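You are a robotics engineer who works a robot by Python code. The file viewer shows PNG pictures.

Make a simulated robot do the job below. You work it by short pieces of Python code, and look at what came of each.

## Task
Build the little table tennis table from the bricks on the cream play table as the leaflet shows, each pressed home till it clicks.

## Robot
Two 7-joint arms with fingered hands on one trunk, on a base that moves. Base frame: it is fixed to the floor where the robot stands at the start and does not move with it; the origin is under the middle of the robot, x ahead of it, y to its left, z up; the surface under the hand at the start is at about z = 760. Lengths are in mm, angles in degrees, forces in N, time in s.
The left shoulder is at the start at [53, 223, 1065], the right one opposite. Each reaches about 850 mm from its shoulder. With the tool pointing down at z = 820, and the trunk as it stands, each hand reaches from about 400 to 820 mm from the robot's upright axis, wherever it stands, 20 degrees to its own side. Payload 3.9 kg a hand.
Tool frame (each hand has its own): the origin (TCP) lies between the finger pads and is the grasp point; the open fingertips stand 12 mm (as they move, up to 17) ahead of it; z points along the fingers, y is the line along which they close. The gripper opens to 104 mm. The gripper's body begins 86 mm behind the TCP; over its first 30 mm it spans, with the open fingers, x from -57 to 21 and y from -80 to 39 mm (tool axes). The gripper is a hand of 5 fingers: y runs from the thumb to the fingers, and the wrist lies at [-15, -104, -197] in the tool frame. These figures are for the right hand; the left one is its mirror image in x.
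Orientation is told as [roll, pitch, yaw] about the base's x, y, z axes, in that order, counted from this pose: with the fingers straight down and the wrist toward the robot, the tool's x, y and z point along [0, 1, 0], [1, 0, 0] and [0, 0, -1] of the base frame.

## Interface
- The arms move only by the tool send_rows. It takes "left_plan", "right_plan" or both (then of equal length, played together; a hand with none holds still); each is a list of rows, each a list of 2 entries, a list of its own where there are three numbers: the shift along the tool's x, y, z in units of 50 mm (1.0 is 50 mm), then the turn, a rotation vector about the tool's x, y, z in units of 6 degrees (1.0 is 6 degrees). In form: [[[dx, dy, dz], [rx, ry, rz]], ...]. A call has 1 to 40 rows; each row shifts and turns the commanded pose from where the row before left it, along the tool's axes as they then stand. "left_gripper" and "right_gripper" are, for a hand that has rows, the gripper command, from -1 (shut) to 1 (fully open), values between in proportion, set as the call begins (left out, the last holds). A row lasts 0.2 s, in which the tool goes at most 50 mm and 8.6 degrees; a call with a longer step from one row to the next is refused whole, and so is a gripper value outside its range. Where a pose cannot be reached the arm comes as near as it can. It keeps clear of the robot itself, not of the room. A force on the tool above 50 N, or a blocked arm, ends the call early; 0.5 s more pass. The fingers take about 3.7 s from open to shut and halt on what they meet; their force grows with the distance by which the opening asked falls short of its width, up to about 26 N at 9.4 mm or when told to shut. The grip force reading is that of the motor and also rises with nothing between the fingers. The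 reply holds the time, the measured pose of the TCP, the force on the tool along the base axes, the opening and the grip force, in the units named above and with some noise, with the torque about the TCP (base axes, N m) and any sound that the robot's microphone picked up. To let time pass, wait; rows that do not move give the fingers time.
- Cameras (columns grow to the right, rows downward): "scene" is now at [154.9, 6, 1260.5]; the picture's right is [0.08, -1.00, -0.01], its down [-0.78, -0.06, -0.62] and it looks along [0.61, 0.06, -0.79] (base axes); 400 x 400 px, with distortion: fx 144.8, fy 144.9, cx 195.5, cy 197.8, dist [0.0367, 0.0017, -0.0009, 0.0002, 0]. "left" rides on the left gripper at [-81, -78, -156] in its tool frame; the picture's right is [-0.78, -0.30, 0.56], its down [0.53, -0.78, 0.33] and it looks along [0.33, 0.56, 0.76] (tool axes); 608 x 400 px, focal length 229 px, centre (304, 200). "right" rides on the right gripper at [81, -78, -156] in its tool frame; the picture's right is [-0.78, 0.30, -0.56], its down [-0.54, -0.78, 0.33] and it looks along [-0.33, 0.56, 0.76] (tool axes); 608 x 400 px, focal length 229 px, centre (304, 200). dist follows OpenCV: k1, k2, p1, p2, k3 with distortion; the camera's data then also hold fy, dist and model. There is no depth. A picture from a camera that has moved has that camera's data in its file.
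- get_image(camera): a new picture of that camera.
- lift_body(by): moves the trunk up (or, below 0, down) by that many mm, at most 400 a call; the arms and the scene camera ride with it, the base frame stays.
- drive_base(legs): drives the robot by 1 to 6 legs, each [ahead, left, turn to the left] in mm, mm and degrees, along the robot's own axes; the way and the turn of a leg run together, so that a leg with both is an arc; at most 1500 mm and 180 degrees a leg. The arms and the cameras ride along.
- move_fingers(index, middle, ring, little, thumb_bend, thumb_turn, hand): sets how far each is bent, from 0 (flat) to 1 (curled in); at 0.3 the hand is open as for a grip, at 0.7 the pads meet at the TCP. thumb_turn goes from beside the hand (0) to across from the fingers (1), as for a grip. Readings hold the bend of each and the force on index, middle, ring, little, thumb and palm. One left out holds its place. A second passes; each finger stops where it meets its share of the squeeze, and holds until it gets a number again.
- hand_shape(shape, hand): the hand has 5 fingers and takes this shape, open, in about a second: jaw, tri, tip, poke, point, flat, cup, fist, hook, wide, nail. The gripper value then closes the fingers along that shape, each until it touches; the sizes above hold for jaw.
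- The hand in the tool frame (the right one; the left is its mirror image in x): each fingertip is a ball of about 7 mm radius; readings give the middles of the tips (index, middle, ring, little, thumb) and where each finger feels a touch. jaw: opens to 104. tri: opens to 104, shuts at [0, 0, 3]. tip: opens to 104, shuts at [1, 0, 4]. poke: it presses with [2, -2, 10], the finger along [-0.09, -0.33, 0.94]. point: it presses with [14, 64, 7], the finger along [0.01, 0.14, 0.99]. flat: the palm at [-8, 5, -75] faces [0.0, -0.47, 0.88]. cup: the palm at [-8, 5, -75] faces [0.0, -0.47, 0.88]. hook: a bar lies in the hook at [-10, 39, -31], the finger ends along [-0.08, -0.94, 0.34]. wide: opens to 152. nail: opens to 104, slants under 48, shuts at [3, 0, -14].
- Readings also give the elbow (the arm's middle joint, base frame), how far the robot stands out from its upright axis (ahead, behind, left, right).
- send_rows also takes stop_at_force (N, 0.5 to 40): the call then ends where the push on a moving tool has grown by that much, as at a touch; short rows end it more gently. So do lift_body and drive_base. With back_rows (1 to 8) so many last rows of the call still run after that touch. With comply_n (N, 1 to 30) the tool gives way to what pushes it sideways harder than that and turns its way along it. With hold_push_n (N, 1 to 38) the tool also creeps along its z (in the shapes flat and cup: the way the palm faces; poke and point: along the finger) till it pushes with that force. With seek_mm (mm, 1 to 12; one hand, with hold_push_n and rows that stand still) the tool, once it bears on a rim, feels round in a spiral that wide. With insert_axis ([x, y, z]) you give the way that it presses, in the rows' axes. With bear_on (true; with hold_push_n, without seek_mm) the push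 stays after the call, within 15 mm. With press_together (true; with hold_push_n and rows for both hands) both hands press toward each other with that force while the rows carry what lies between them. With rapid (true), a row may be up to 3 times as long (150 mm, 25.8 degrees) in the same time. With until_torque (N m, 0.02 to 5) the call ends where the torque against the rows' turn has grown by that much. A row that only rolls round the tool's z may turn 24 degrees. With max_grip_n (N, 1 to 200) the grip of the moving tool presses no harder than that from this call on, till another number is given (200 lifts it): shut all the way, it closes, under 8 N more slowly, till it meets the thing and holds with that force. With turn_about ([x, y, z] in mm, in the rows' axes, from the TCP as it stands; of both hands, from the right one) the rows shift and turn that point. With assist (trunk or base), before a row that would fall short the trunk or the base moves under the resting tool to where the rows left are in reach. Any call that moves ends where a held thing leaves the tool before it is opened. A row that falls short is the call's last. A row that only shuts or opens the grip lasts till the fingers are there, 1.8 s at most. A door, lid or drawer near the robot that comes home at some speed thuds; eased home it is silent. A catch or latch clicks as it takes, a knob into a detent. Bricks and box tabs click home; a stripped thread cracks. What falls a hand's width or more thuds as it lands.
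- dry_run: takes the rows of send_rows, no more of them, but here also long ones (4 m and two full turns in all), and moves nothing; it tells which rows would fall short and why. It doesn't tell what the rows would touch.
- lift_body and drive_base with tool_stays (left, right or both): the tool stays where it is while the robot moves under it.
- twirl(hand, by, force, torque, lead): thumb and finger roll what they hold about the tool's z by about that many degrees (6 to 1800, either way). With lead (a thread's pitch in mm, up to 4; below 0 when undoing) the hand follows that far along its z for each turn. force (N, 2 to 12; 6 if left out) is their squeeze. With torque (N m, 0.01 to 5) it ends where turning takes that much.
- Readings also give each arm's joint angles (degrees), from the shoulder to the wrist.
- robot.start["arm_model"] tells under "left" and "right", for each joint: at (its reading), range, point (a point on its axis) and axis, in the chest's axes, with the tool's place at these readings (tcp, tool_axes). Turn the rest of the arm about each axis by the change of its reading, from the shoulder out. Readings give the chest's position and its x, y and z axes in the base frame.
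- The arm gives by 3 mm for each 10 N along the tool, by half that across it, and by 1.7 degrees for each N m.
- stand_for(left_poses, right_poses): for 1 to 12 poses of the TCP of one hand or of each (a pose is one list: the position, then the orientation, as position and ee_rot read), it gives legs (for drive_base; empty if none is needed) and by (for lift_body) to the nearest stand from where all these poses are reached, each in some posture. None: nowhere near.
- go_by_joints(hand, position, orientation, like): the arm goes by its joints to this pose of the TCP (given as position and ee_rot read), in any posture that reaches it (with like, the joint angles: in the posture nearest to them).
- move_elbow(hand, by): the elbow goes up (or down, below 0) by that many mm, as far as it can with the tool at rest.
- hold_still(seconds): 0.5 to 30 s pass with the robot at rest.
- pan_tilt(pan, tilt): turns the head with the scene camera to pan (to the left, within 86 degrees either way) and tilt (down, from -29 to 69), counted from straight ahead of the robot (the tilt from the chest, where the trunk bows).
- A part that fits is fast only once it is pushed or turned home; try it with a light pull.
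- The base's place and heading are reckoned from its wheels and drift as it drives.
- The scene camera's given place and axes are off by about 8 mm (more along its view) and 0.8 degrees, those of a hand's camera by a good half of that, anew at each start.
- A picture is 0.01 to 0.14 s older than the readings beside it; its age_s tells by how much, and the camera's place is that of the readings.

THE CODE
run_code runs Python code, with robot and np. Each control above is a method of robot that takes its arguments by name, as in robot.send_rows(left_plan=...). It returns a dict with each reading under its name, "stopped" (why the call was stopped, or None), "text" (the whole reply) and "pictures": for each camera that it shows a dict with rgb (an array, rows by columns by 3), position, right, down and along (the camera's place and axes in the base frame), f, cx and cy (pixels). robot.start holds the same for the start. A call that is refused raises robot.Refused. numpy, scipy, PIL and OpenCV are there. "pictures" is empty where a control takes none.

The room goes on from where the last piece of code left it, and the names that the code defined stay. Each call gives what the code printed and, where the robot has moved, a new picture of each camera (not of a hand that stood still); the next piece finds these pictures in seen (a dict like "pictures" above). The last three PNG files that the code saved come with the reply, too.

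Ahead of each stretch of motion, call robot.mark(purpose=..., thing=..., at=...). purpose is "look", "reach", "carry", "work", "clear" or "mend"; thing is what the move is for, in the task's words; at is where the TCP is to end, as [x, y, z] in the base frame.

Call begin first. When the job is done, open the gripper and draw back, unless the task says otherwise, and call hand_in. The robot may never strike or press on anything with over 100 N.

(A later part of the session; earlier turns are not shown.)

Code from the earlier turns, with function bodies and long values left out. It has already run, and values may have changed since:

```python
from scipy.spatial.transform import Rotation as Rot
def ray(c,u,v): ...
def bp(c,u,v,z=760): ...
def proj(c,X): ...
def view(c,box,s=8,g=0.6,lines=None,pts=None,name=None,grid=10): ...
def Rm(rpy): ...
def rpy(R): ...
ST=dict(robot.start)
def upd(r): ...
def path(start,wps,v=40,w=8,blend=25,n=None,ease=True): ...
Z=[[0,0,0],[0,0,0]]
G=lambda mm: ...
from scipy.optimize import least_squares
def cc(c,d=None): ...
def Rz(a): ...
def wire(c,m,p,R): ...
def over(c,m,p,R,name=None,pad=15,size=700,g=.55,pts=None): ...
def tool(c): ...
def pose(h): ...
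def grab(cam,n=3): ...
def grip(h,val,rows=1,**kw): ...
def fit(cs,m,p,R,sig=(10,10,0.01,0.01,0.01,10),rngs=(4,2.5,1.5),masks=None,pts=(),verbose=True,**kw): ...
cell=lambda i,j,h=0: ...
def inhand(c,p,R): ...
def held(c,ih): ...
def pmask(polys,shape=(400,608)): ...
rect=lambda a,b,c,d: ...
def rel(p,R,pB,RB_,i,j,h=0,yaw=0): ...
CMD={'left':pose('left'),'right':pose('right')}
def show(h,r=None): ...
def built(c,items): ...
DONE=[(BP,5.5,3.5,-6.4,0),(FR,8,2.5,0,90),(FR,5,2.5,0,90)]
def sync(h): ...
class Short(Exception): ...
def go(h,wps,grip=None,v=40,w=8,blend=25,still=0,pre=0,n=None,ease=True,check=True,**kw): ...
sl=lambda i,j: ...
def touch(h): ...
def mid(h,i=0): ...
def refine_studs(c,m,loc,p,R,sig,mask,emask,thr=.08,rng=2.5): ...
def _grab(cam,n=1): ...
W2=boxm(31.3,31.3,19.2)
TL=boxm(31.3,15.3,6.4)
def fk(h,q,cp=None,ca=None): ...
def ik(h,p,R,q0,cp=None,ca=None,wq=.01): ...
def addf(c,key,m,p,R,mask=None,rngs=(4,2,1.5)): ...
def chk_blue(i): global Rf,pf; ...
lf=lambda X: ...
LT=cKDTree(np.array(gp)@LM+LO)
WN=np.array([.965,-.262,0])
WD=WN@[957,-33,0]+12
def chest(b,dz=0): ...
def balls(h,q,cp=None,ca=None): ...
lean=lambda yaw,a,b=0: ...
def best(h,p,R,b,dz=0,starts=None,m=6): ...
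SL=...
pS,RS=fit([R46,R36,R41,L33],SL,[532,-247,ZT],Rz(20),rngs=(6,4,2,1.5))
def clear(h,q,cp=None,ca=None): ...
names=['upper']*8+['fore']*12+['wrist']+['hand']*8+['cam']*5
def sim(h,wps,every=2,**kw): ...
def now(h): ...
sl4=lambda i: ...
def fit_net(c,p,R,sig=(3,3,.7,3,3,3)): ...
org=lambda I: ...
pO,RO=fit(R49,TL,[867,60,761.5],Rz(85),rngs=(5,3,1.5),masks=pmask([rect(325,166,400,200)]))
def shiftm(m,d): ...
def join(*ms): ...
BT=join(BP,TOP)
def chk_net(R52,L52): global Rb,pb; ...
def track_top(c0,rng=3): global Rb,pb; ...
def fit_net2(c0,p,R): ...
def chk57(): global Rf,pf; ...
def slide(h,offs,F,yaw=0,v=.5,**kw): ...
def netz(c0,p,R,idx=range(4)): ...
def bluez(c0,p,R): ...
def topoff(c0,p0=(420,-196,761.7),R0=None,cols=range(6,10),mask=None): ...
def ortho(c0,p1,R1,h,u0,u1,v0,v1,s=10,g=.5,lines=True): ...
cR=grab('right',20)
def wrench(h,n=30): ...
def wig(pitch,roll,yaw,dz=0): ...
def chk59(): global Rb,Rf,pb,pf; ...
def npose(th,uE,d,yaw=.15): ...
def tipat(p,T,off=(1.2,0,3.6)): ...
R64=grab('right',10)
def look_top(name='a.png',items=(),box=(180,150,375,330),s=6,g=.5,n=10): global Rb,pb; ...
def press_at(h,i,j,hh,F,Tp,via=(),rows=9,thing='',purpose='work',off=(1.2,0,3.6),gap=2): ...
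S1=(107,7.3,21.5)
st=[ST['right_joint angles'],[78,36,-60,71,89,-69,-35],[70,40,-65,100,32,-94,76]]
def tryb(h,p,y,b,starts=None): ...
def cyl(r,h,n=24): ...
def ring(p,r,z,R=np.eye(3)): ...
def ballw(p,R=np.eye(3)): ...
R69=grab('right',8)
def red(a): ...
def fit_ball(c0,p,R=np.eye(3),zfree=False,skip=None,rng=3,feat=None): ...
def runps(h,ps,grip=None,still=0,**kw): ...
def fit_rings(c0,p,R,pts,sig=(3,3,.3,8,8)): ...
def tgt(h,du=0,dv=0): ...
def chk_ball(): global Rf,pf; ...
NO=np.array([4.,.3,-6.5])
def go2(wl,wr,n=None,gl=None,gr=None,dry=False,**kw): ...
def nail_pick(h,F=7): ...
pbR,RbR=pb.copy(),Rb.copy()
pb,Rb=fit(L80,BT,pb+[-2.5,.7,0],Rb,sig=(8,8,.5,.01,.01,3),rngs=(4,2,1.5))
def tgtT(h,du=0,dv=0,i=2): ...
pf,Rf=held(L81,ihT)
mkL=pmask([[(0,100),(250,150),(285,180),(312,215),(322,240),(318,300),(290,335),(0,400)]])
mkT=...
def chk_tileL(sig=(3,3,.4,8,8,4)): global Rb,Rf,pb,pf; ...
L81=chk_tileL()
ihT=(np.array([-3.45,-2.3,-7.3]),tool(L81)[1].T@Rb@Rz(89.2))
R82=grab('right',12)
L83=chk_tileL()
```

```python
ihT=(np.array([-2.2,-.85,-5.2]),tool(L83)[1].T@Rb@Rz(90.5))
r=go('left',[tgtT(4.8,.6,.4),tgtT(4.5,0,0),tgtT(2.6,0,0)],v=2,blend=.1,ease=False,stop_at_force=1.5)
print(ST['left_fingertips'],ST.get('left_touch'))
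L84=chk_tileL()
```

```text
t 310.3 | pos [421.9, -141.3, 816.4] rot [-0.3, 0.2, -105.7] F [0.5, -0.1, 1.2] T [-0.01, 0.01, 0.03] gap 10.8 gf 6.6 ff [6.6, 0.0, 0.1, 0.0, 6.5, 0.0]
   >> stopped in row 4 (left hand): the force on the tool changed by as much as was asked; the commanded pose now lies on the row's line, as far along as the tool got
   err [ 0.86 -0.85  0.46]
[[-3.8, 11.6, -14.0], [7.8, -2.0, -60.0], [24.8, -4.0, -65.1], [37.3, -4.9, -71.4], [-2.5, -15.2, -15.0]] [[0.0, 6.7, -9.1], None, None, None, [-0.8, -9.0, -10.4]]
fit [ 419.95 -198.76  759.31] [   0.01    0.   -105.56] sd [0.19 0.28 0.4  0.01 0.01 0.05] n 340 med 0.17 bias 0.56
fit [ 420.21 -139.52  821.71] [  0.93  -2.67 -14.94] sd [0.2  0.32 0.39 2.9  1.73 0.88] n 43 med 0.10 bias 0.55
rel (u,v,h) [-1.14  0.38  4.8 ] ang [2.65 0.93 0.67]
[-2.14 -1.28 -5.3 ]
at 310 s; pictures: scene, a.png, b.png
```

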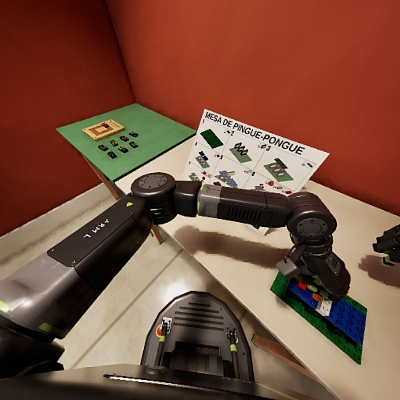

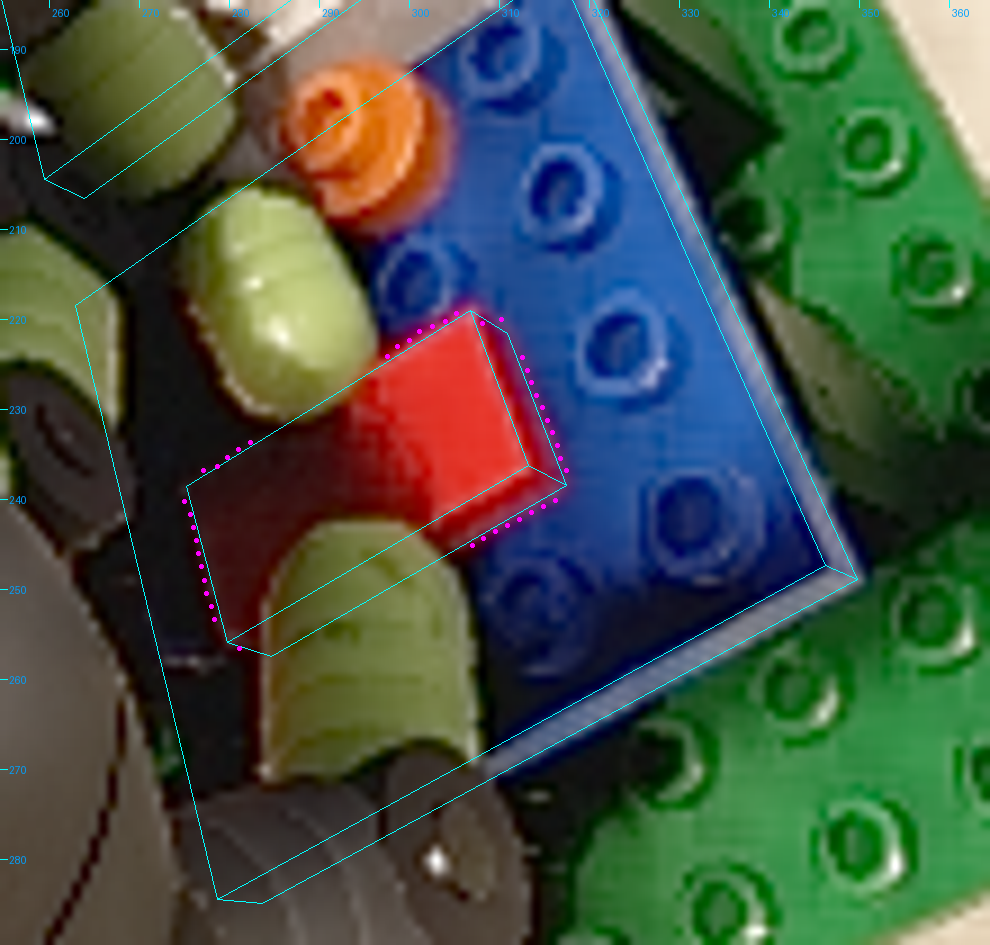

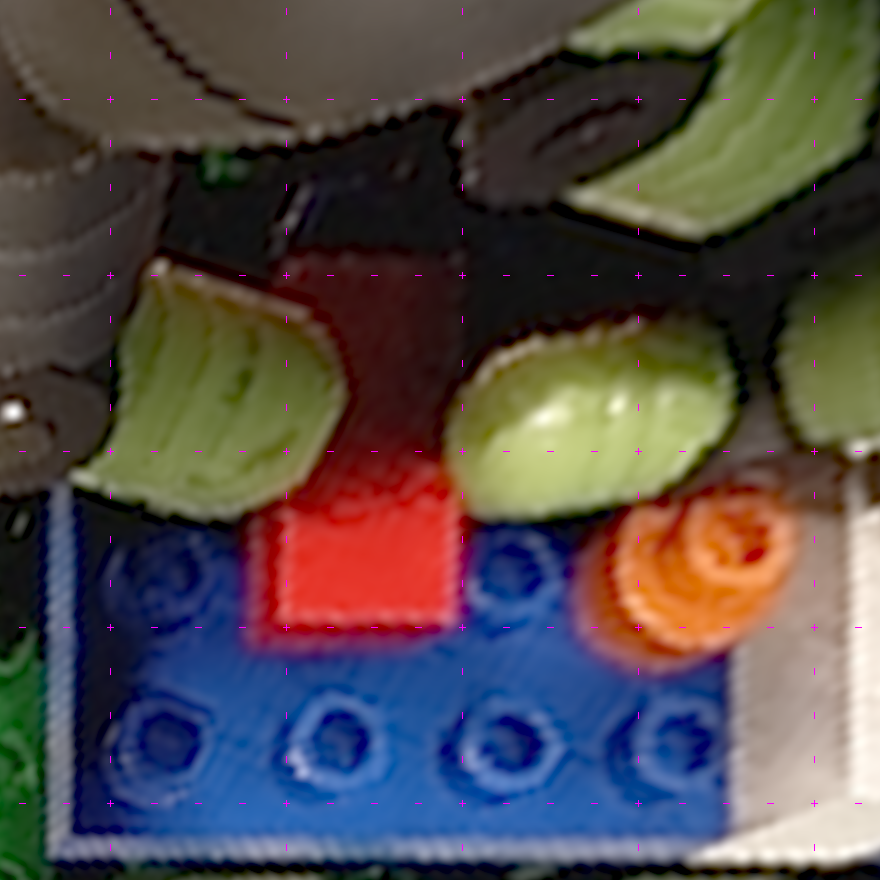

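```python
t,T=pose('left')
robot.mark(purpose='clear',thing='red 1x2 tile',at=[float(x) for x in t+[0,0,38]])
r=grip('left',G(20))
PKL=np.array([-1.5,.3,3.6])
p2=tipat(cell(2,2.5,51.2+9.8+7+18),T,PKL);print(p2)
go('left',[(t+[0,0,14],T),(p2,T)],blend=6)
L85=grab('left',16);c=cc(L85);R85=grab('right',16)
pb,Rb=fit(L85,BT,pb,Rb,sig=(8,8,1.5,.01,.01,3),rngs=(4,2,1.5),masks=mkL)
ortho(L85,pb,Rb,57.6+3.4+6.4,-90,-10,-55,25,11,.5).save('b.png')
pbR,RbR=fit(R85,BT,pbR,RbR,sig=(8,8,1.5,.01,.01,3),rngs=(4,2,1.5),masks=pmask([rect(185,0,300,80)]))
ortho(R85,pbR,RbR,57.6+3.4+6.4,-90,-10,-55,25,11,.5).save('c.png')
```

```text
t 311.7 | pos [422.1, -141.2, 816.4] rot [-0.2, 0.3, -105.6] F [0.6, 0.7, 0.6] T [-0.04, -0.01, 0.05] gap 19.9 gf 0.0 ff [0.5, 0.2, 0.1, 0.0, 0.1, 0.0]
   tips [[-3.3, 17.7, -14.2], [7.8, -3.1, -54.5], [-1.9, -18.1, -15.0]]
[ 421.08 -140.65  855.3 ]
t 312.4 | pos [420.6, -141.3, 856.0] rot [-0.2, 0.4, -105.7] F [0.7, -0.2, 0.1] T [-0.01, -0.01, 0.0] gap 20.9 gf 0.0 ff [0.0, 0.0, 0.0, 0.1, 0.0, 0.0]
   err [-0.36 -0.77  0.06]
fit [ 419.51 -199.19  758.65] [   0.02    0.   -105.69] sd [0.21 0.32 0.55 0.01 0.01 0.06] n 346 med 0.20 bias 0.36
fit [ 417.14 -197.73  759.19] [   0.      0.01 -105.62] sd [0.13 0.24 0.35 0.01 0.01 0.06] n 435 med 0.22 bias -0.36
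at 312 s; pictures: scene, left, b.png, c.png
```

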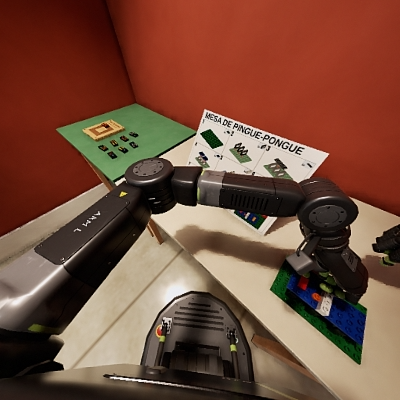

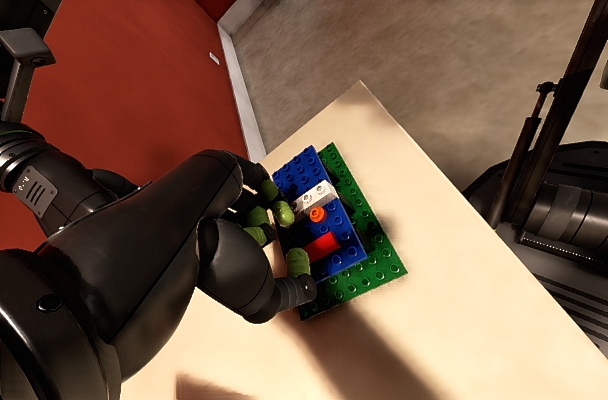

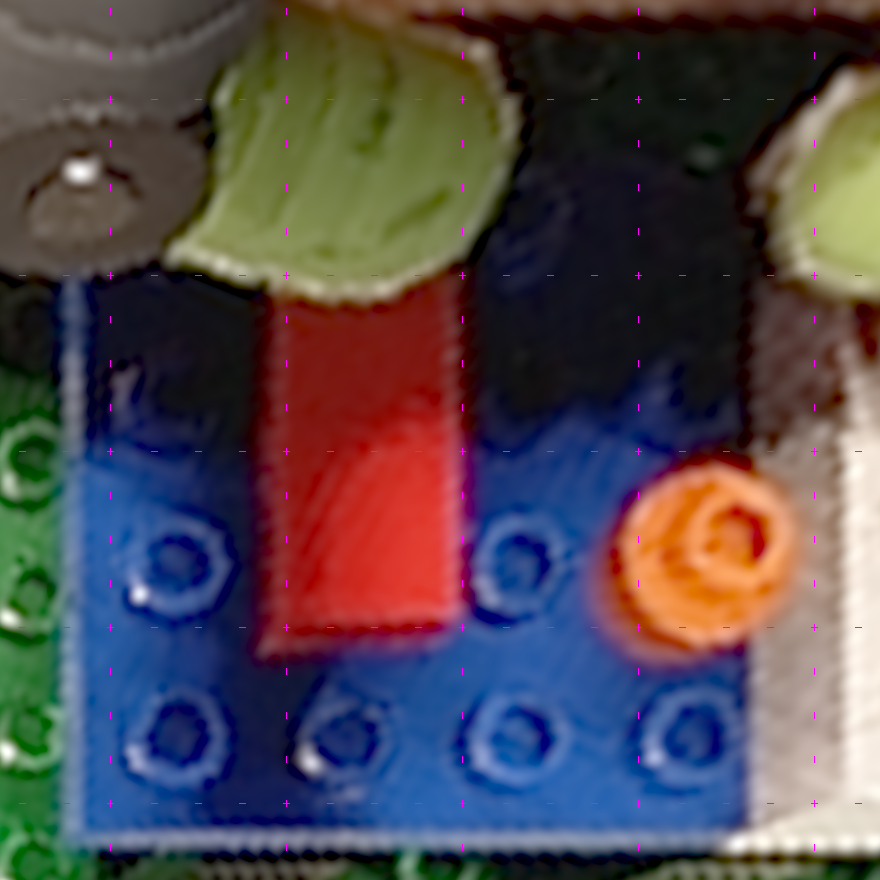

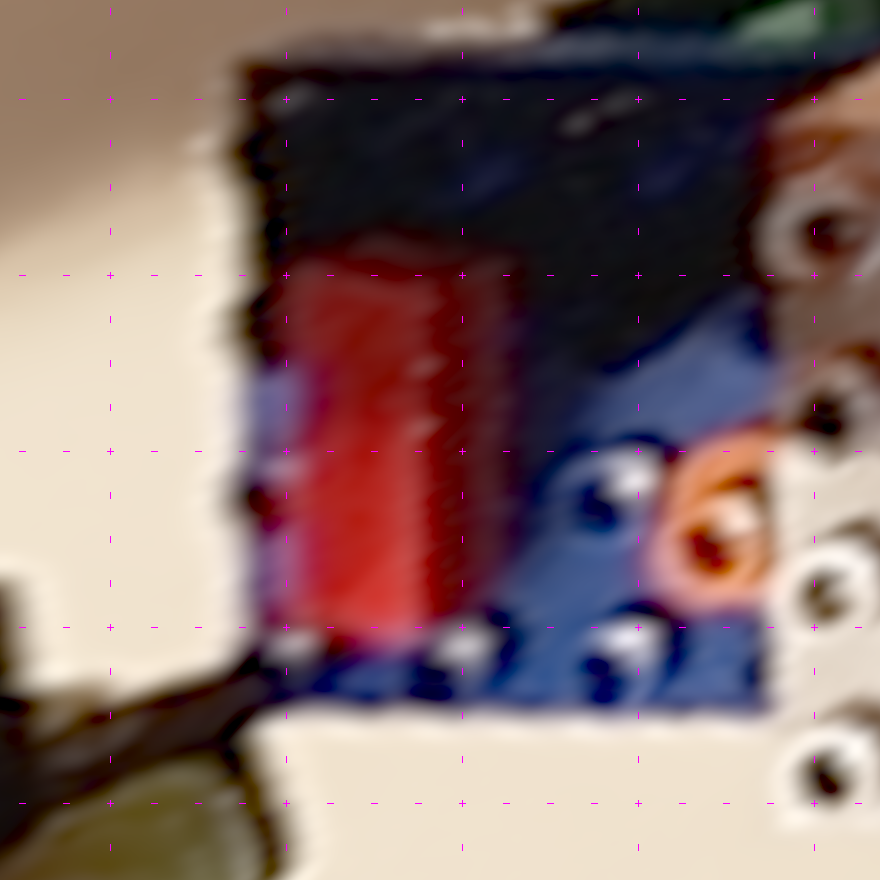

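```python
t,T=pose('left')
p3=tipat(cell(2,2.5,51.2+9.8+7)+Rb@[.5,0,1],T,PKL)
robot.mark(purpose='work',thing='red 1x2 tile',at=[float(x) for x in p3-[0,0,3.4]])
r=upd(robot.hand_shape(shape='poke',hand='left'));show('left',r)
go('left',[(p3+[0,0,1.5],T)],v=8)
t,T=pose('left');d=Rb.T@(t+T@ST['left_fingertips'][0]-cell(2,2.5,51.2+9.8+7));print('tip rel',d,ST['left_fingertips'][0])
def push(h,F,rows,dirn,**kw):
    t,T=pose(h);dirn=np.array(dirn,float);dirn/=np.linalg.norm(dirn)
    r=upd(robot.send_rows(**{h+'_plan':[Z]*rows,'hold_push_n':F,'insert_axis':(T.T@Rb@dirn).tolist()},**kw));show(h,r);CMD[h]=pose(h);return r
if np.abs(d[:2]).max()<3: r=push('left',18,7,(.2,0,-1))
L86=grab('left',16);R86=grab('right',16)
pb,Rb=fit(L86,BT,pb,Rb,sig=(8,8,1.5,.01,.01,3),rngs=(4,2,1.5),masks=mkL)
t,T=pose('left');print('tip rel',Rb.T@(t+T@ST['left_fingertips'][0]-cell(2,2.5,51.2+9.8+7)),ST['left_fingertips'][0])
ortho(L86,pb,Rb,57.6+6.4,-90,-10,-55,25,11,.5).save('b.png')
pbR,RbR=fit(R86,BT,pbR,RbR,sig=(8,8,1.5,.01,.01,3),rngs=(4,2,1.5),masks=pmask([rect(185,0,300,80)]))
ortho(R86,pbR,RbR,57.6+6.4,-90,-10,-55,25,11,.5).save('c.png')
```

```text
t 314.0 | pos [421.0, -141.0, 855.9] rot [-0.2, 0.3, -105.6] F [0.3, -0.6, 0.8] T [0.01, 0.0, 0.02] gap 0.0 gf 0.1 ff [0.1, 0.0, 0.0, 0.0, 0.1, 0.0]
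t 315.4 | pos [421.7, -140.6, 839.6] rot [0.1, 0.6, -105.8] F [0.3, -0.2, 0.5] T [0.02, 0.03, 0.0] gap 0.0 gf 0.0 ff [0.1, 0.0, 0.0, 0.0, 0.1, 0.1]
   err [1.08 0.97 0.46]
tip rel [-0.63 -1.61  4.34] [-3.9, 0.4, 2.2]
t 317.3 | pos [420.5, -144.8, 833.5] rot [0.1, 0.2, -105.7] F [0.7, -0.1, 17.6] T [0.07, 0.07, 0.0] gap 0.0 gf 0.0 ff [18.2, 0.0, 0.0, 0.1, 0.1, 0.0]
   >> heard: click
fit [ 419.99 -197.93  758.87] [   0.02    0.   -105.7 ] sd [0.21 0.28 0.46 0.01 0.01 0.05] n 352 med 0.17 bias 0.61
tip rel [ 1.01 -0.96 -0.36] [-3.1, -3.7, 0.6]
fit [ 416.84 -197.54  757.82] [   0.      0.02 -105.62] sd [0.13 0.24 0.35 0.01 0.01 0.06] n 420 med 0.22 bias -0.36
at 317 s; pictures: scene, left, b.png, c.png
```

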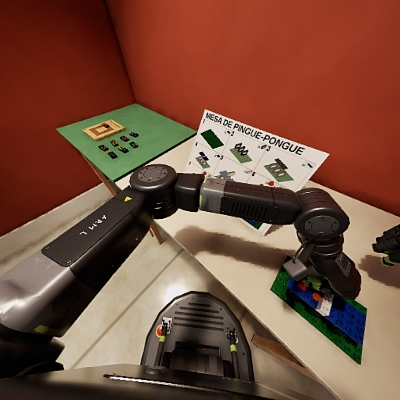

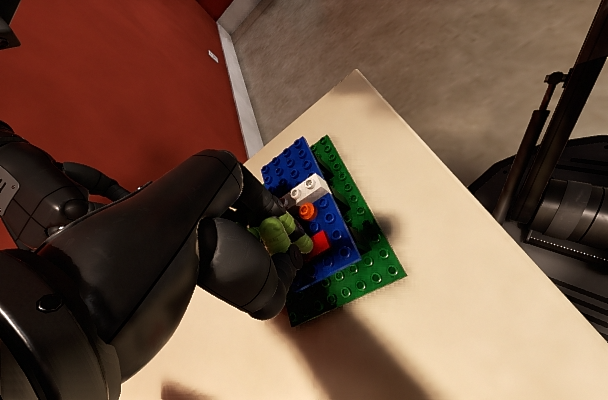

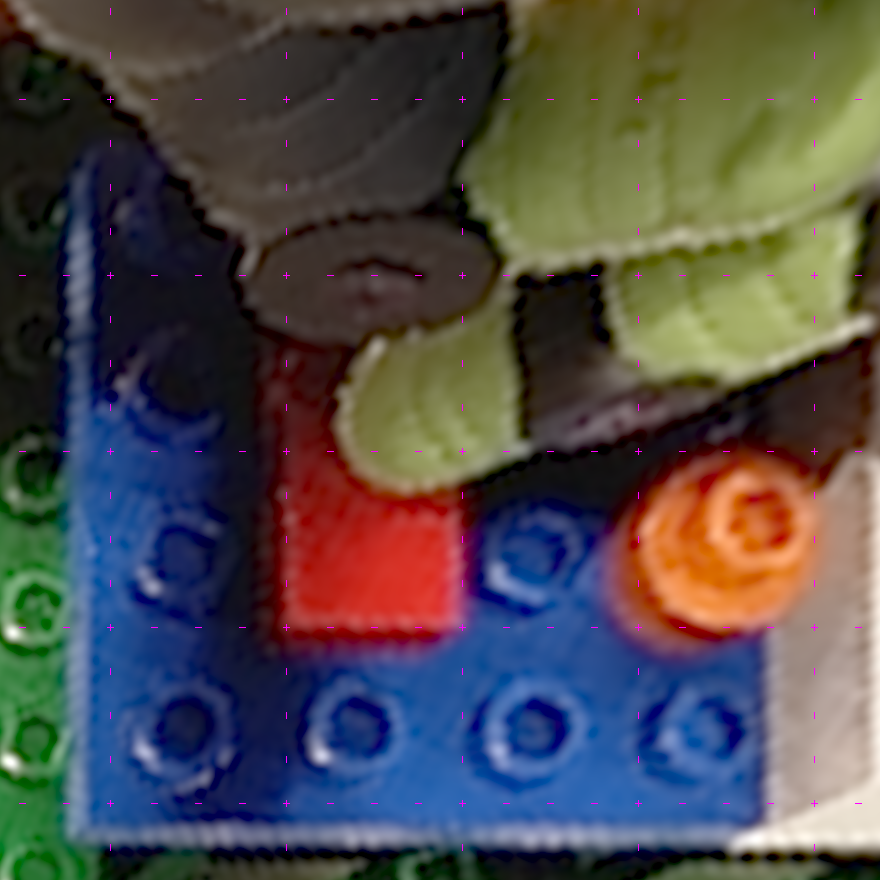

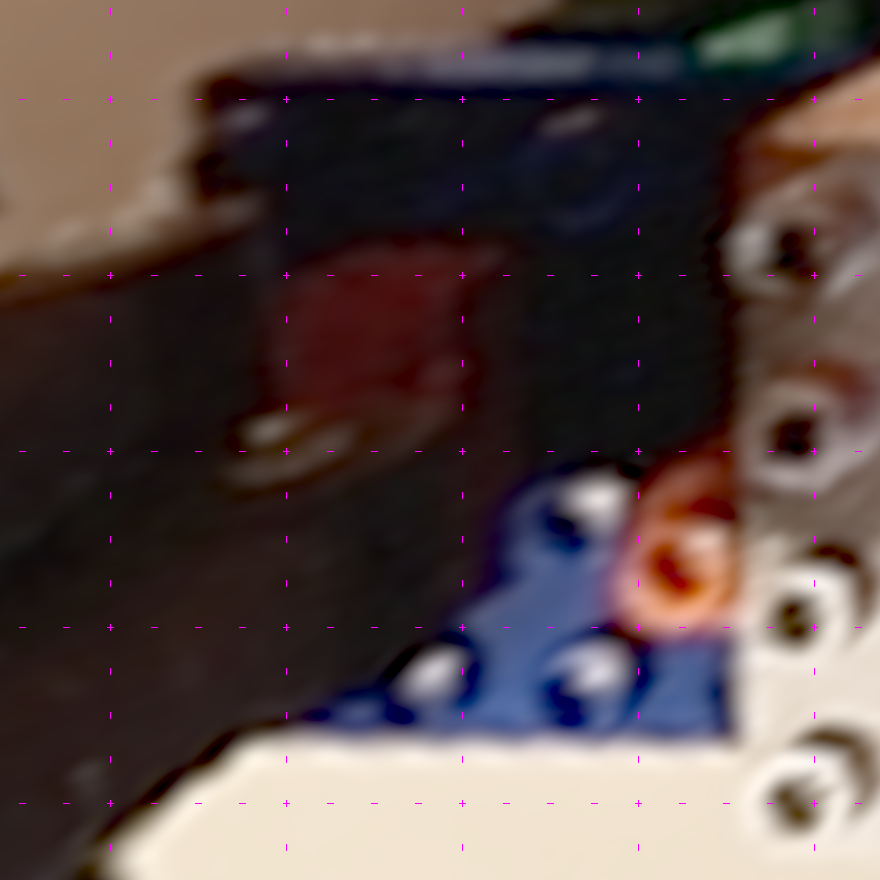

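```python
DONE.append((TL,2,2.5,51.2,90))
c=cc(R64);e0=bp(c,175,103.5,761);e1=bp(c,316,194,761);print('table edge',e0,e1,np.degrees(np.arctan2(*(e1-e0)[1::-1])))
print(pO,WN,WD)
ims=[]
for k in ['cR','R64','R69']:
    c=cc(globals()[k]);print(k,c['position']);view(c,(220,0,608,220),3,g=.4,grid=20,name={'cR':'a.png','R64':'b.png','R69':'c.png'}[k])
for a in (0,10):
    R=lean(85,a);p=tipat([pO[0],pO[1],760],R,NO)
    print(robot.stand_for(right_poses=[list(map(float,np.r_[p,rpy(R)]))])['text'])
```

```text
table edge [ 235.39 -322.85  761.  ] [ 293.94 -107.74  761.  ] 74.77539649348682
[868.98  55.7  761.5 ] [ 0.96 -0.26  0.  ] 944.151
cR [ 487.09 -191.65 1016.55]
R64 [ 461.1  -274.66 1026.63]
R69 [ 563.22 -419.94  940.7 ]
legs: [[150.0, 75.0, 0.0], [0.0, 0.0, 15.0]]
by: 0.0
legs: [[300.0, 75.0, 0.0]]
by: 100.0
at 317 s; pictures: scene, a.png, b.png, c.png
```

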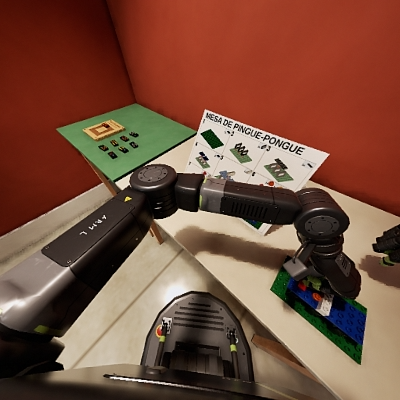

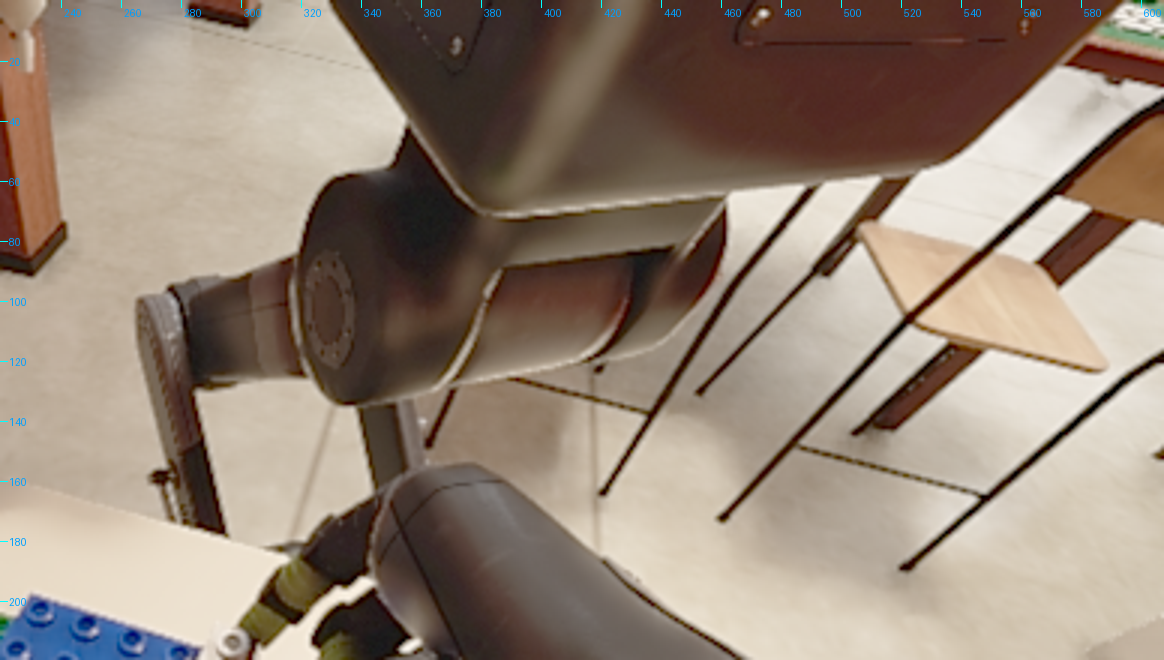

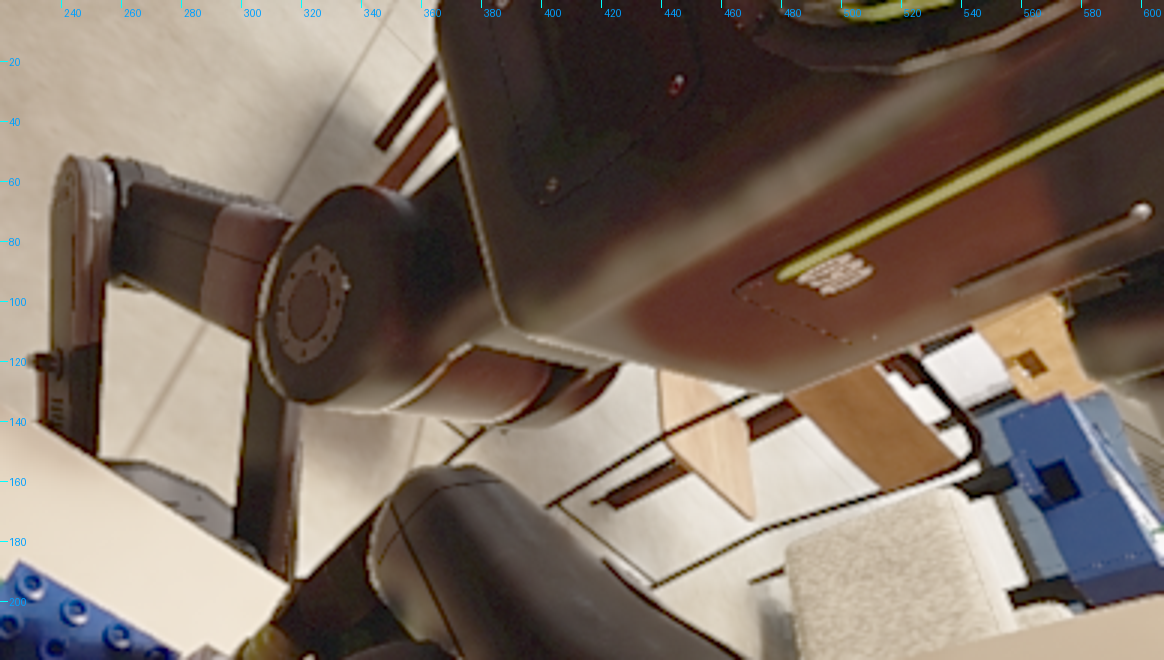

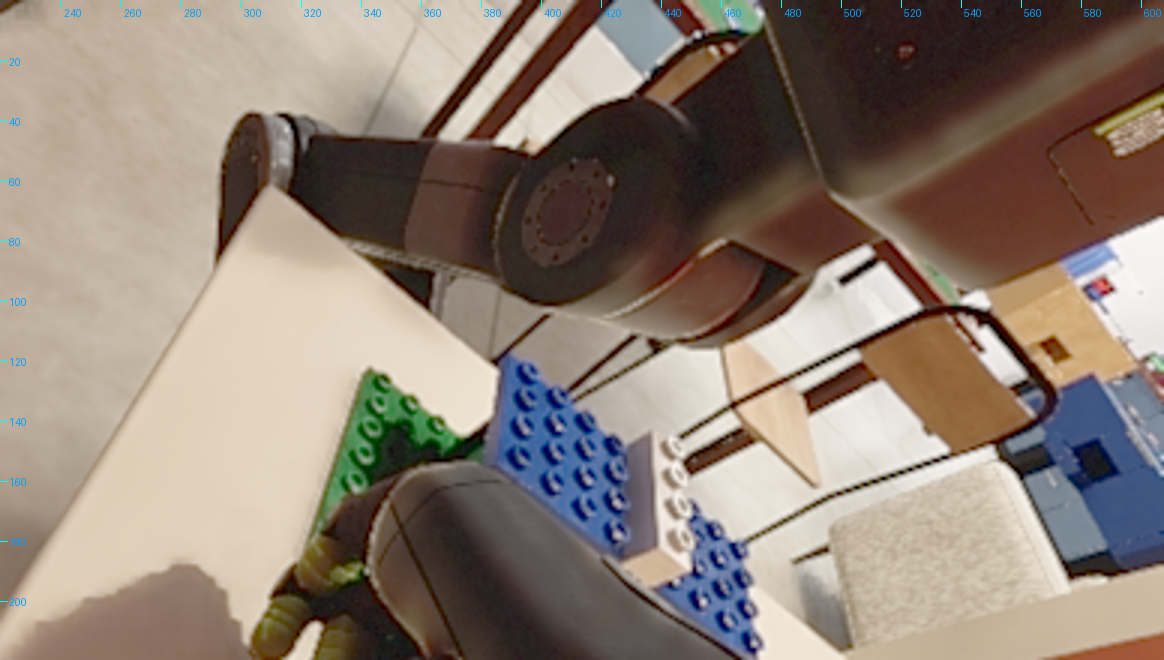

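```python
def trip(obs):
    A=np.zeros((3,3));b=np.zeros(3)
    for c,uv in obs:
        c=cc(c);d=ray(c,*uv);d=d/np.linalg.norm(d);P=np.eye(3)-np.outer(d,d);A+=P;b+=P@c['position']
    X=np.linalg.solve(A,b);print('res',[np.round(np.linalg.norm(proj(cc(c),X)-uv),1) for c,uv in obs]);return X
f3=lambda x,y:(220+x/3,y/3)
hub=trip([(cR,f3(331,308)),(R64,f3(310,305)),(R69,f3(567,212))])
cor=trip([(cR,f3(485,212)),(R64,f3(512,328)),(R69,f3(835,197))])
toR=lambda X:Rz(-21.5)@(X-[107,7.3,0])
print('hub',hub,toR(hub),'chest corner',cor,toR(cor))
ne=np.array([np.cos(np.radians(-15.22)),np.sin(np.radians(-15.22)),0]);De=e0@ne
def body(b):
    w=lambda x:Rz(b[2])@x+[b[0],b[1],0]
    return De-w(toR(hub)+[62,0,0])@ne,De-w(toR(cor))@ne,np.hypot(b[0]-285,b[1]+280)
print(body(S1))
for b in [(200,60,25),(230,60,25),(250,60,25),(220,130,36.5),(230,90,35),(250,100,35),(200,60,40),(230,70,45),(250,100,45)]:
    out=[]
    for a in (0,5,10):
        R=lean(85,a);p=tipat([pO[0],pO[1],760],R,NO)
        e,c1,c2,q=best('right',p,R,b,starts=st[:2]);out.append('e%.0f l%.0f w%.0f j4 %.0f'%(e,c1,c2,q[3]))
    print(b,np.round(body(b)),out)
```

```text
res [np.float64(0.4), np.float64(0.5), np.float64(0.7)]
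res [np.float64(0.4), np.float64(0.4), np.float64(0.5)]
hub [ 119.34 -116.49  785.67] [ -33.88 -119.7   785.67] chest corner [223.41 -87.87 895.79] [  73.43 -131.22  895.79]
(np.float64(116.45847465915452), np.float64(73.25303734184257), np.float64(337.9723213519119))
(200, 60, 25) [ 36.  -6. 350.] ['e0 l57 w14 j4 65', 'e0 l55 w-2 j4 58', 'e0 l51 w-18 j4 51']
(230, 60, 25) [  7. -35. 344.] ['e0 l57 w14 j4 75', 'e0 l71 w-2 j4 69', 'e0 l70 w-18 j4 63']
(250, 60, 25) [-12. -54. 342.] ['e0 l57 w14 j4 81', 'e0 l73 w-2 j4 76', 'e0 l84 w-18 j4 70']
(220, 130, 36.5) [ 22. -15. 415.] ['e0 l47 w14 j4 83', 'e0 l49 w-2 j4 78', 'e0 l47 w-18 j4 72']
(230, 90, 35) [  4. -34. 374.] ['e0 l57 w14 j4 85', 'e0 l68 w-2 j4 80', 'e0 l64 w-18 j4 75']
(250, 100, 35) [-13. -51. 382.] ['e0 l57 w14 j4 90', 'e0 l69 w-2 j4 86', 'e0 l60 w-18 j4 81']
(200, 60, 40) [ 20. -15. 350.] ['e0 l57 w14 j4 80', 'e0 l63 w-2 j4 74', 'e0 l62 w-18 j4 69']
(230, 70, 45) [-10. -42. 354.] ['e0 l57 w14 j4 91', 'e0 l67 w-2 j4 87', 'e0 l58 w-18 j4 82']
(250, 100, 45) [-21. -53. 382.] ['e0 l57 w14 j4 96', 'e0 l56 w-2 j4 92', 'e0 l47 w-18 j4 87']
at 317 s; pictures: none, as the robot has not moved
```

```python
def simb(b,start,wps,q0,every=3,verbose=True):
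    cp,ca=chest(b);q=np.array(q0,float);ps=path(start,wps);res=[]
    for i,(p,R) in enumerate(ps):
        def f(x):
            a,Q,_=fk('right',x,cp,ca);return np.r_[a-p,np.degrees(Rot.from_matrix(Q@R.T).as_rotvec())*3,(x-q)*.02]
        s=least_squares(f,q,max_nfev=30);q=s.x;c1,c2=clear('right',q,cp,ca);e=np.linalg.norm(s.fun[:6]);res.append((e,c1.min(),c2.min()))
        if verbose and (i%every==0 or i==len(ps)-1): print(p.round(0),q.round(0),'e%.0f leaf %.0f %s wall %.0f %s'%(e,c1.min(),names[c1.argmin()],c2.min(),names[c2.argmin()]),'elbow',fk('right',q,cp,ca)[2][3].round(0))
    res=np.array(res);return res[:,0].max().round(),res[:,1].min().round(),res[:,2].min().round(),q.round()
TO=lean(85,-5);pOt=tipat([pO[0],pO[1],760],TO,NO)
def ride(b,h='right'):
    t,T=pose(h);s=ST['robot x, y, heading'];Q=Rz(b[2]-s[2]);return Q@(t-[s[0],s[1],0])+[b[0],b[1],0],Q@T
for b in [S1,(150,20,25),(150,20,35),(170,20,30),(185,30,25),(195,50,25),(180,50,35),(165,20,40)]:
    s0=ride(b);wps=[(pOt+[-65,-170,70],TO),(pOt+[-8,-25,50],TO),(pOt,TO)]
    print(b,np.round(body(b)),s0[0].round(),simb(b,s0,wps,ST['right_joint angles'],verbose=False))
```

```text
(107, 7.3, 21.5) [116.  73. 338.] [ 544. -290.  858.] (np.float64(11.0), np.float64(-37.0), np.float64(32.0), array([ 88.,  13., -81.,   7., 119., -63., -82.]))
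(150, 20, 25) [ 74.  32. 329.] [ 605. -250.  858.] (np.float64(0.0), np.float64(31.0), np.float64(31.0), array([ 85.,  37., -84.,  48., 113., -56., -62.]))
(150, 20, 35) [ 62.  25. 329.] [ 645. -167.  858.] (np.float64(0.0), np.float64(42.0), np.float64(31.0), array([ 83.,  56., -85.,  62., 113., -51., -57.]))
(170, 20, 30) [ 48.   8. 321.] [ 646. -209.  858.] (np.float64(0.0), np.float64(42.0), np.float64(31.0), array([ 83.,  50., -85.,  64., 110., -51., -54.]))
(185, 30, 25) [ 42.   0. 326.] [ 640. -240.  858.] (np.float64(0.0), np.float64(42.0), np.float64(31.0), array([ 84.,  44., -85.,  64., 109., -51., -54.]))
(195, 50, 25) [ 38.  -4. 342.] [ 650. -220.  858.] (np.float64(0.0), np.float64(42.0), np.float64(31.0), array([ 84.,  49., -86.,  68., 109., -51., -53.]))
(180, 50, 35) [ 41.   4. 346.] [ 675. -137.  858.] (np.float64(0.0), np.float64(41.0), np.float64(31.0), array([ 82.,  64., -86.,  74., 112., -48., -54.]))
(165, 20, 40) [ 44.   8. 323.] [ 674. -123.  858.] (np.float64(0.0), np.float64(29.0), np.float64(31.0), array([ 81.,  66., -86.,  73., 113., -47., -53.]))
at 317 s; pictures: none, as the robot has not moved
```

```python
t,T=pose('left')
robot.mark(purpose='clear',thing='red 1x2 tile',at=[415.,150.,885.])
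go('left',[(t+[0,0,28],T),([415,150,885],Rm(-85))],blend=20)
A_=(155,25,32)
def drive_to(b,**kw):
    s=ST['robot x, y, heading'];d=Rz(-s[2])@[b[0]-s[0],b[1]-s[1],0];th=np.radians(b[2]-s[2])
    if abs(th)>1e-3 and ARC: d=Rz(-np.degrees(th)/2)@d*(th/2)/np.sin(th/2)
    r=upd(robot.drive_base(legs=[[float(d[0]),float(d[1]),float(np.degrees(th))]],**kw));show('right',r);print(r['robot x, y, heading'],r['chest position'])
    for h in ('left','right'): CMD[h]=pose(h)
    return r
ARC=True
robot.mark(purpose='reach',thing='orange 1x2 tile',at=[float(x) for x in pOt])
r=drive_to(A_)
r=upd(robot.hand_shape(shape='nail',hand='right'));show('right',r)
wps=[(pOt+[-65,-170,70],TO),(pOt+[-8,-25,50],TO),(pOt,TO)]
sim('right',wps)
```

```text
t 319.9 | pos [419.5, 149.0, 887.0] rot [-0.3, 0.2, -85.0] F [0.4, -0.4, -0.1] T [0.0, 0.01, 0.01] gap 0.0 gf 0.0 ff [0.0, 0.0, 0.0, 0.0, 0.0, 0.0]
   err [ 3.88 -0.23 -0.06]
t 321.4 | pos [640.5, -186.1, 859.0] rot [0.1, -0.2, 105.2] F [0.5, -0.5, 0.1] T [0.01, 0.01, -0.01] gap 0.0 gf 0.0 ff [0.0, 0.1, 0.1, 0.1, 0.0, 0.0]
[145.5, 24.6, 31.6] [161.3, 32.7, 1070.3]
t 322.3 | pos [639.6, -187.1, 858.6] rot [0.1, -0.2, 105.1] F [-0.4, 0.0, 0.5] T [0.03, 0.02, -0.02] gap 96.2 gf 0.0 ff [0.0, 0.1, 0.0, 0.0, 0.1, 0.0]
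[ 640. -187.  859.] [ 86. 105. -82. 108. 128. -74. -77.] e0 leaf 74 hand wall 142 wrist elbow [ 426. -443. 1082.]
[ 696. -163.  848.] [ 86.  97. -82. 101. 125. -68. -71.] e0 leaf 76 hand wall 110 wrist elbow [ 465. -425. 1072.]
[ 768. -132.  832.] [ 85.  87. -82.  91. 120. -62. -65.] e0 leaf 104 hand wall 70 wrist elbow [ 513. -394. 1059.]
[821. -82. 819.] [ 86.  76. -83.  81. 116. -58. -59.] e0 leaf 62 cam wall 45 wrist elbow [ 557. -351. 1046.]
[850.  -8. 809.] [ 87.  63. -84.  72. 113. -57. -55.] e0 leaf 50 cam wall 36 wrist elbow [ 597. -292. 1036.]
[871.  47. 770.] [ 85.  52. -84.  61. 113. -54. -57.] e0 leaf 42 fore wall 31 wrist elbow [ 619. -235. 1015.]
[873.  55. 754.] [ 83.  50. -84.  58. 113. -53. -59.] e0 leaf 40 fore wall 31 wrist elbow [ 621. -224. 1008.]
every row is in reach
at 322 s; pictures: scene, right, left
```

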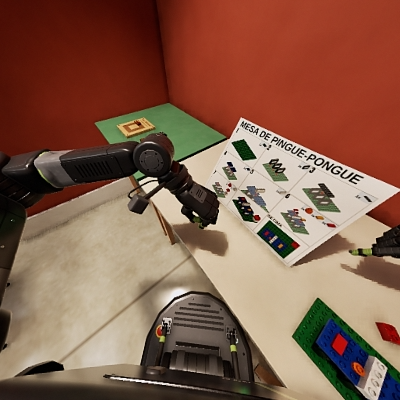

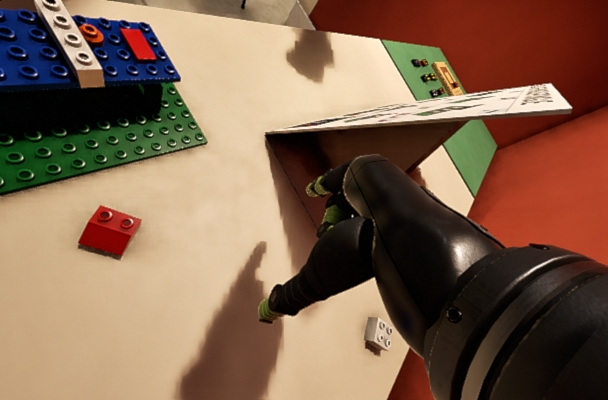

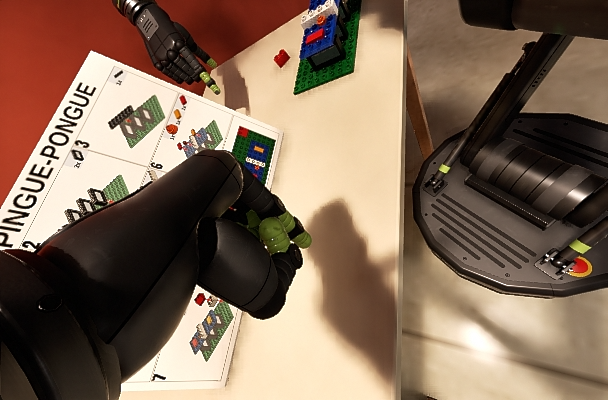

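```python
R87=grab('right',8)
fit(R87,SL,np.array([528.8,-257.8,761.5]),RS,sig=(10,10,.3,.01,.01,5),rngs=(8,4,2,1.5))
fit(R87,W2,np.array([850.7,-140,761.5]),Rz(10.3),sig=(10,10,.3,.01,.01,5),rngs=(6,4,2,1.5))
go('right',[wps[0]],grip=G(44),max_grip_n=7,n=8)
now('right');print(ST['right_elbow'])
R88=grab('right',12);c=cc(R88)
over(R88,TL,pO,Rz(84.6),name='a.png',pad=30)
sim('right',wps[1:])
```

```text
fit [ 528.57 -262.3   761.46] [ 0.   -0.   23.14] sd [0.1  0.09 0.3  0.01 0.01 0.38] n 90 med 0.24 bias -0.42
fit [ 850.84 -145.9   761.5 ] [-0.    0.    9.21] sd [0.39 0.27 0.3  0.01 0.01 1.04] n 51 med 0.18 bias 0.02
t 324.6 | pos [808.6, -113.7, 824.6] rot [-4.8, 0.2, 85.2] F [0.6, 0.3, 0.6] T [0.01, -0.01, -0.01] gap 44.2 gf 0.2 ff [0.1, 0.0, 0.1, 0.0, 0.0, 0.0]
   err [0.11 1.3  0.73]
[82.9, 81.2, -78.9, 84.3, 116.8, -60.2, -60.9] leaf 82 cam wall 50 wrist
[536.6, -370.2, 1050.6]
[ 808. -115.  824.] [ 82.  81. -79.  84. 117. -60. -62.] e0 leaf 85 cam wall 49 wrist elbow [ 537. -372. 1049.]
[829. -64. 817.] [ 84.  73. -80.  80. 114. -58. -57.] e0 leaf 53 cam wall 43 wrist elbow [ 568. -338. 1039.]
[854.   2. 808.] [ 85.  62. -81.  71. 111. -58. -54.] e0 leaf 51 cam wall 35 wrist elbow [ 601. -284. 1029.]
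[871.  48. 768.] [ 83.  52. -81.  61. 111. -55. -57.] e0 leaf 43 fore wall 31 wrist elbow [ 619. -234. 1009.]
[873.  55. 754.] [ 82.  50. -81.  58. 111. -54. -58.] e0 leaf 42 fore wall 31 wrist elbow [ 620. -224. 1002.]
every row is in reach
at 325 s; pictures: scene, right, a.png
```

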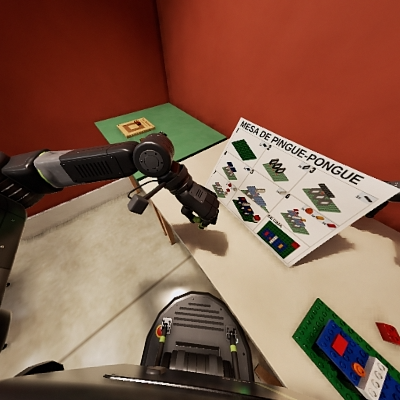

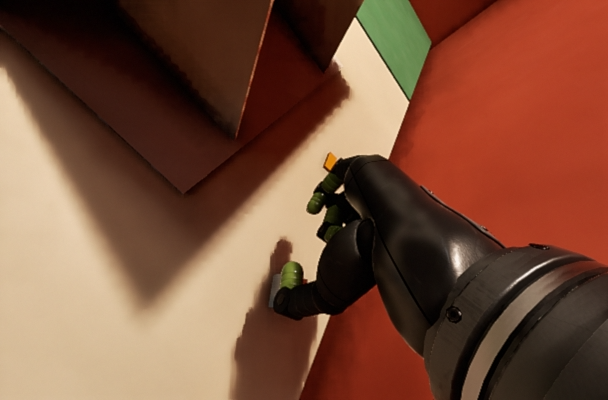

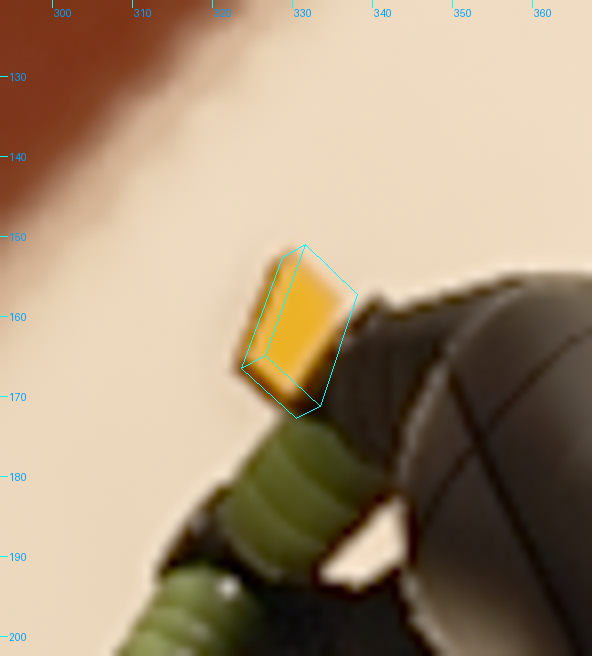

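```python
DR=np.array([-2.5,-8.5,0])
P=LT.data+DR
ims=[]
for c0 in (R88,R87):
    c=cc(c0);m=(P-c['position'])@c['along']>20
    wl_=[np.array([WN*WD+DR+np.cross([0,0,1],WN)*s+[0,0,760] for s in np.linspace(0,900,10)])]
    ims.append(view(c,(0,0,608,400),2,g=.5,pts=list(P[m][::3]),lines=wl_,grid=50))
ims[0].save('a.png');ims[1].save('b.png')
c=cc(R88);print(bp(c,236,138,763),bp(c,184,193,761),bp(c,410,100,761)@WN,bp(c,299,398,761)@WN)
```

```text
[732.42 -11.8  763.  ] [717.07 -97.18 761.  ] 936.3900902884981 929.9307290953993
at 325 s; pictures: a.png, b.png
```

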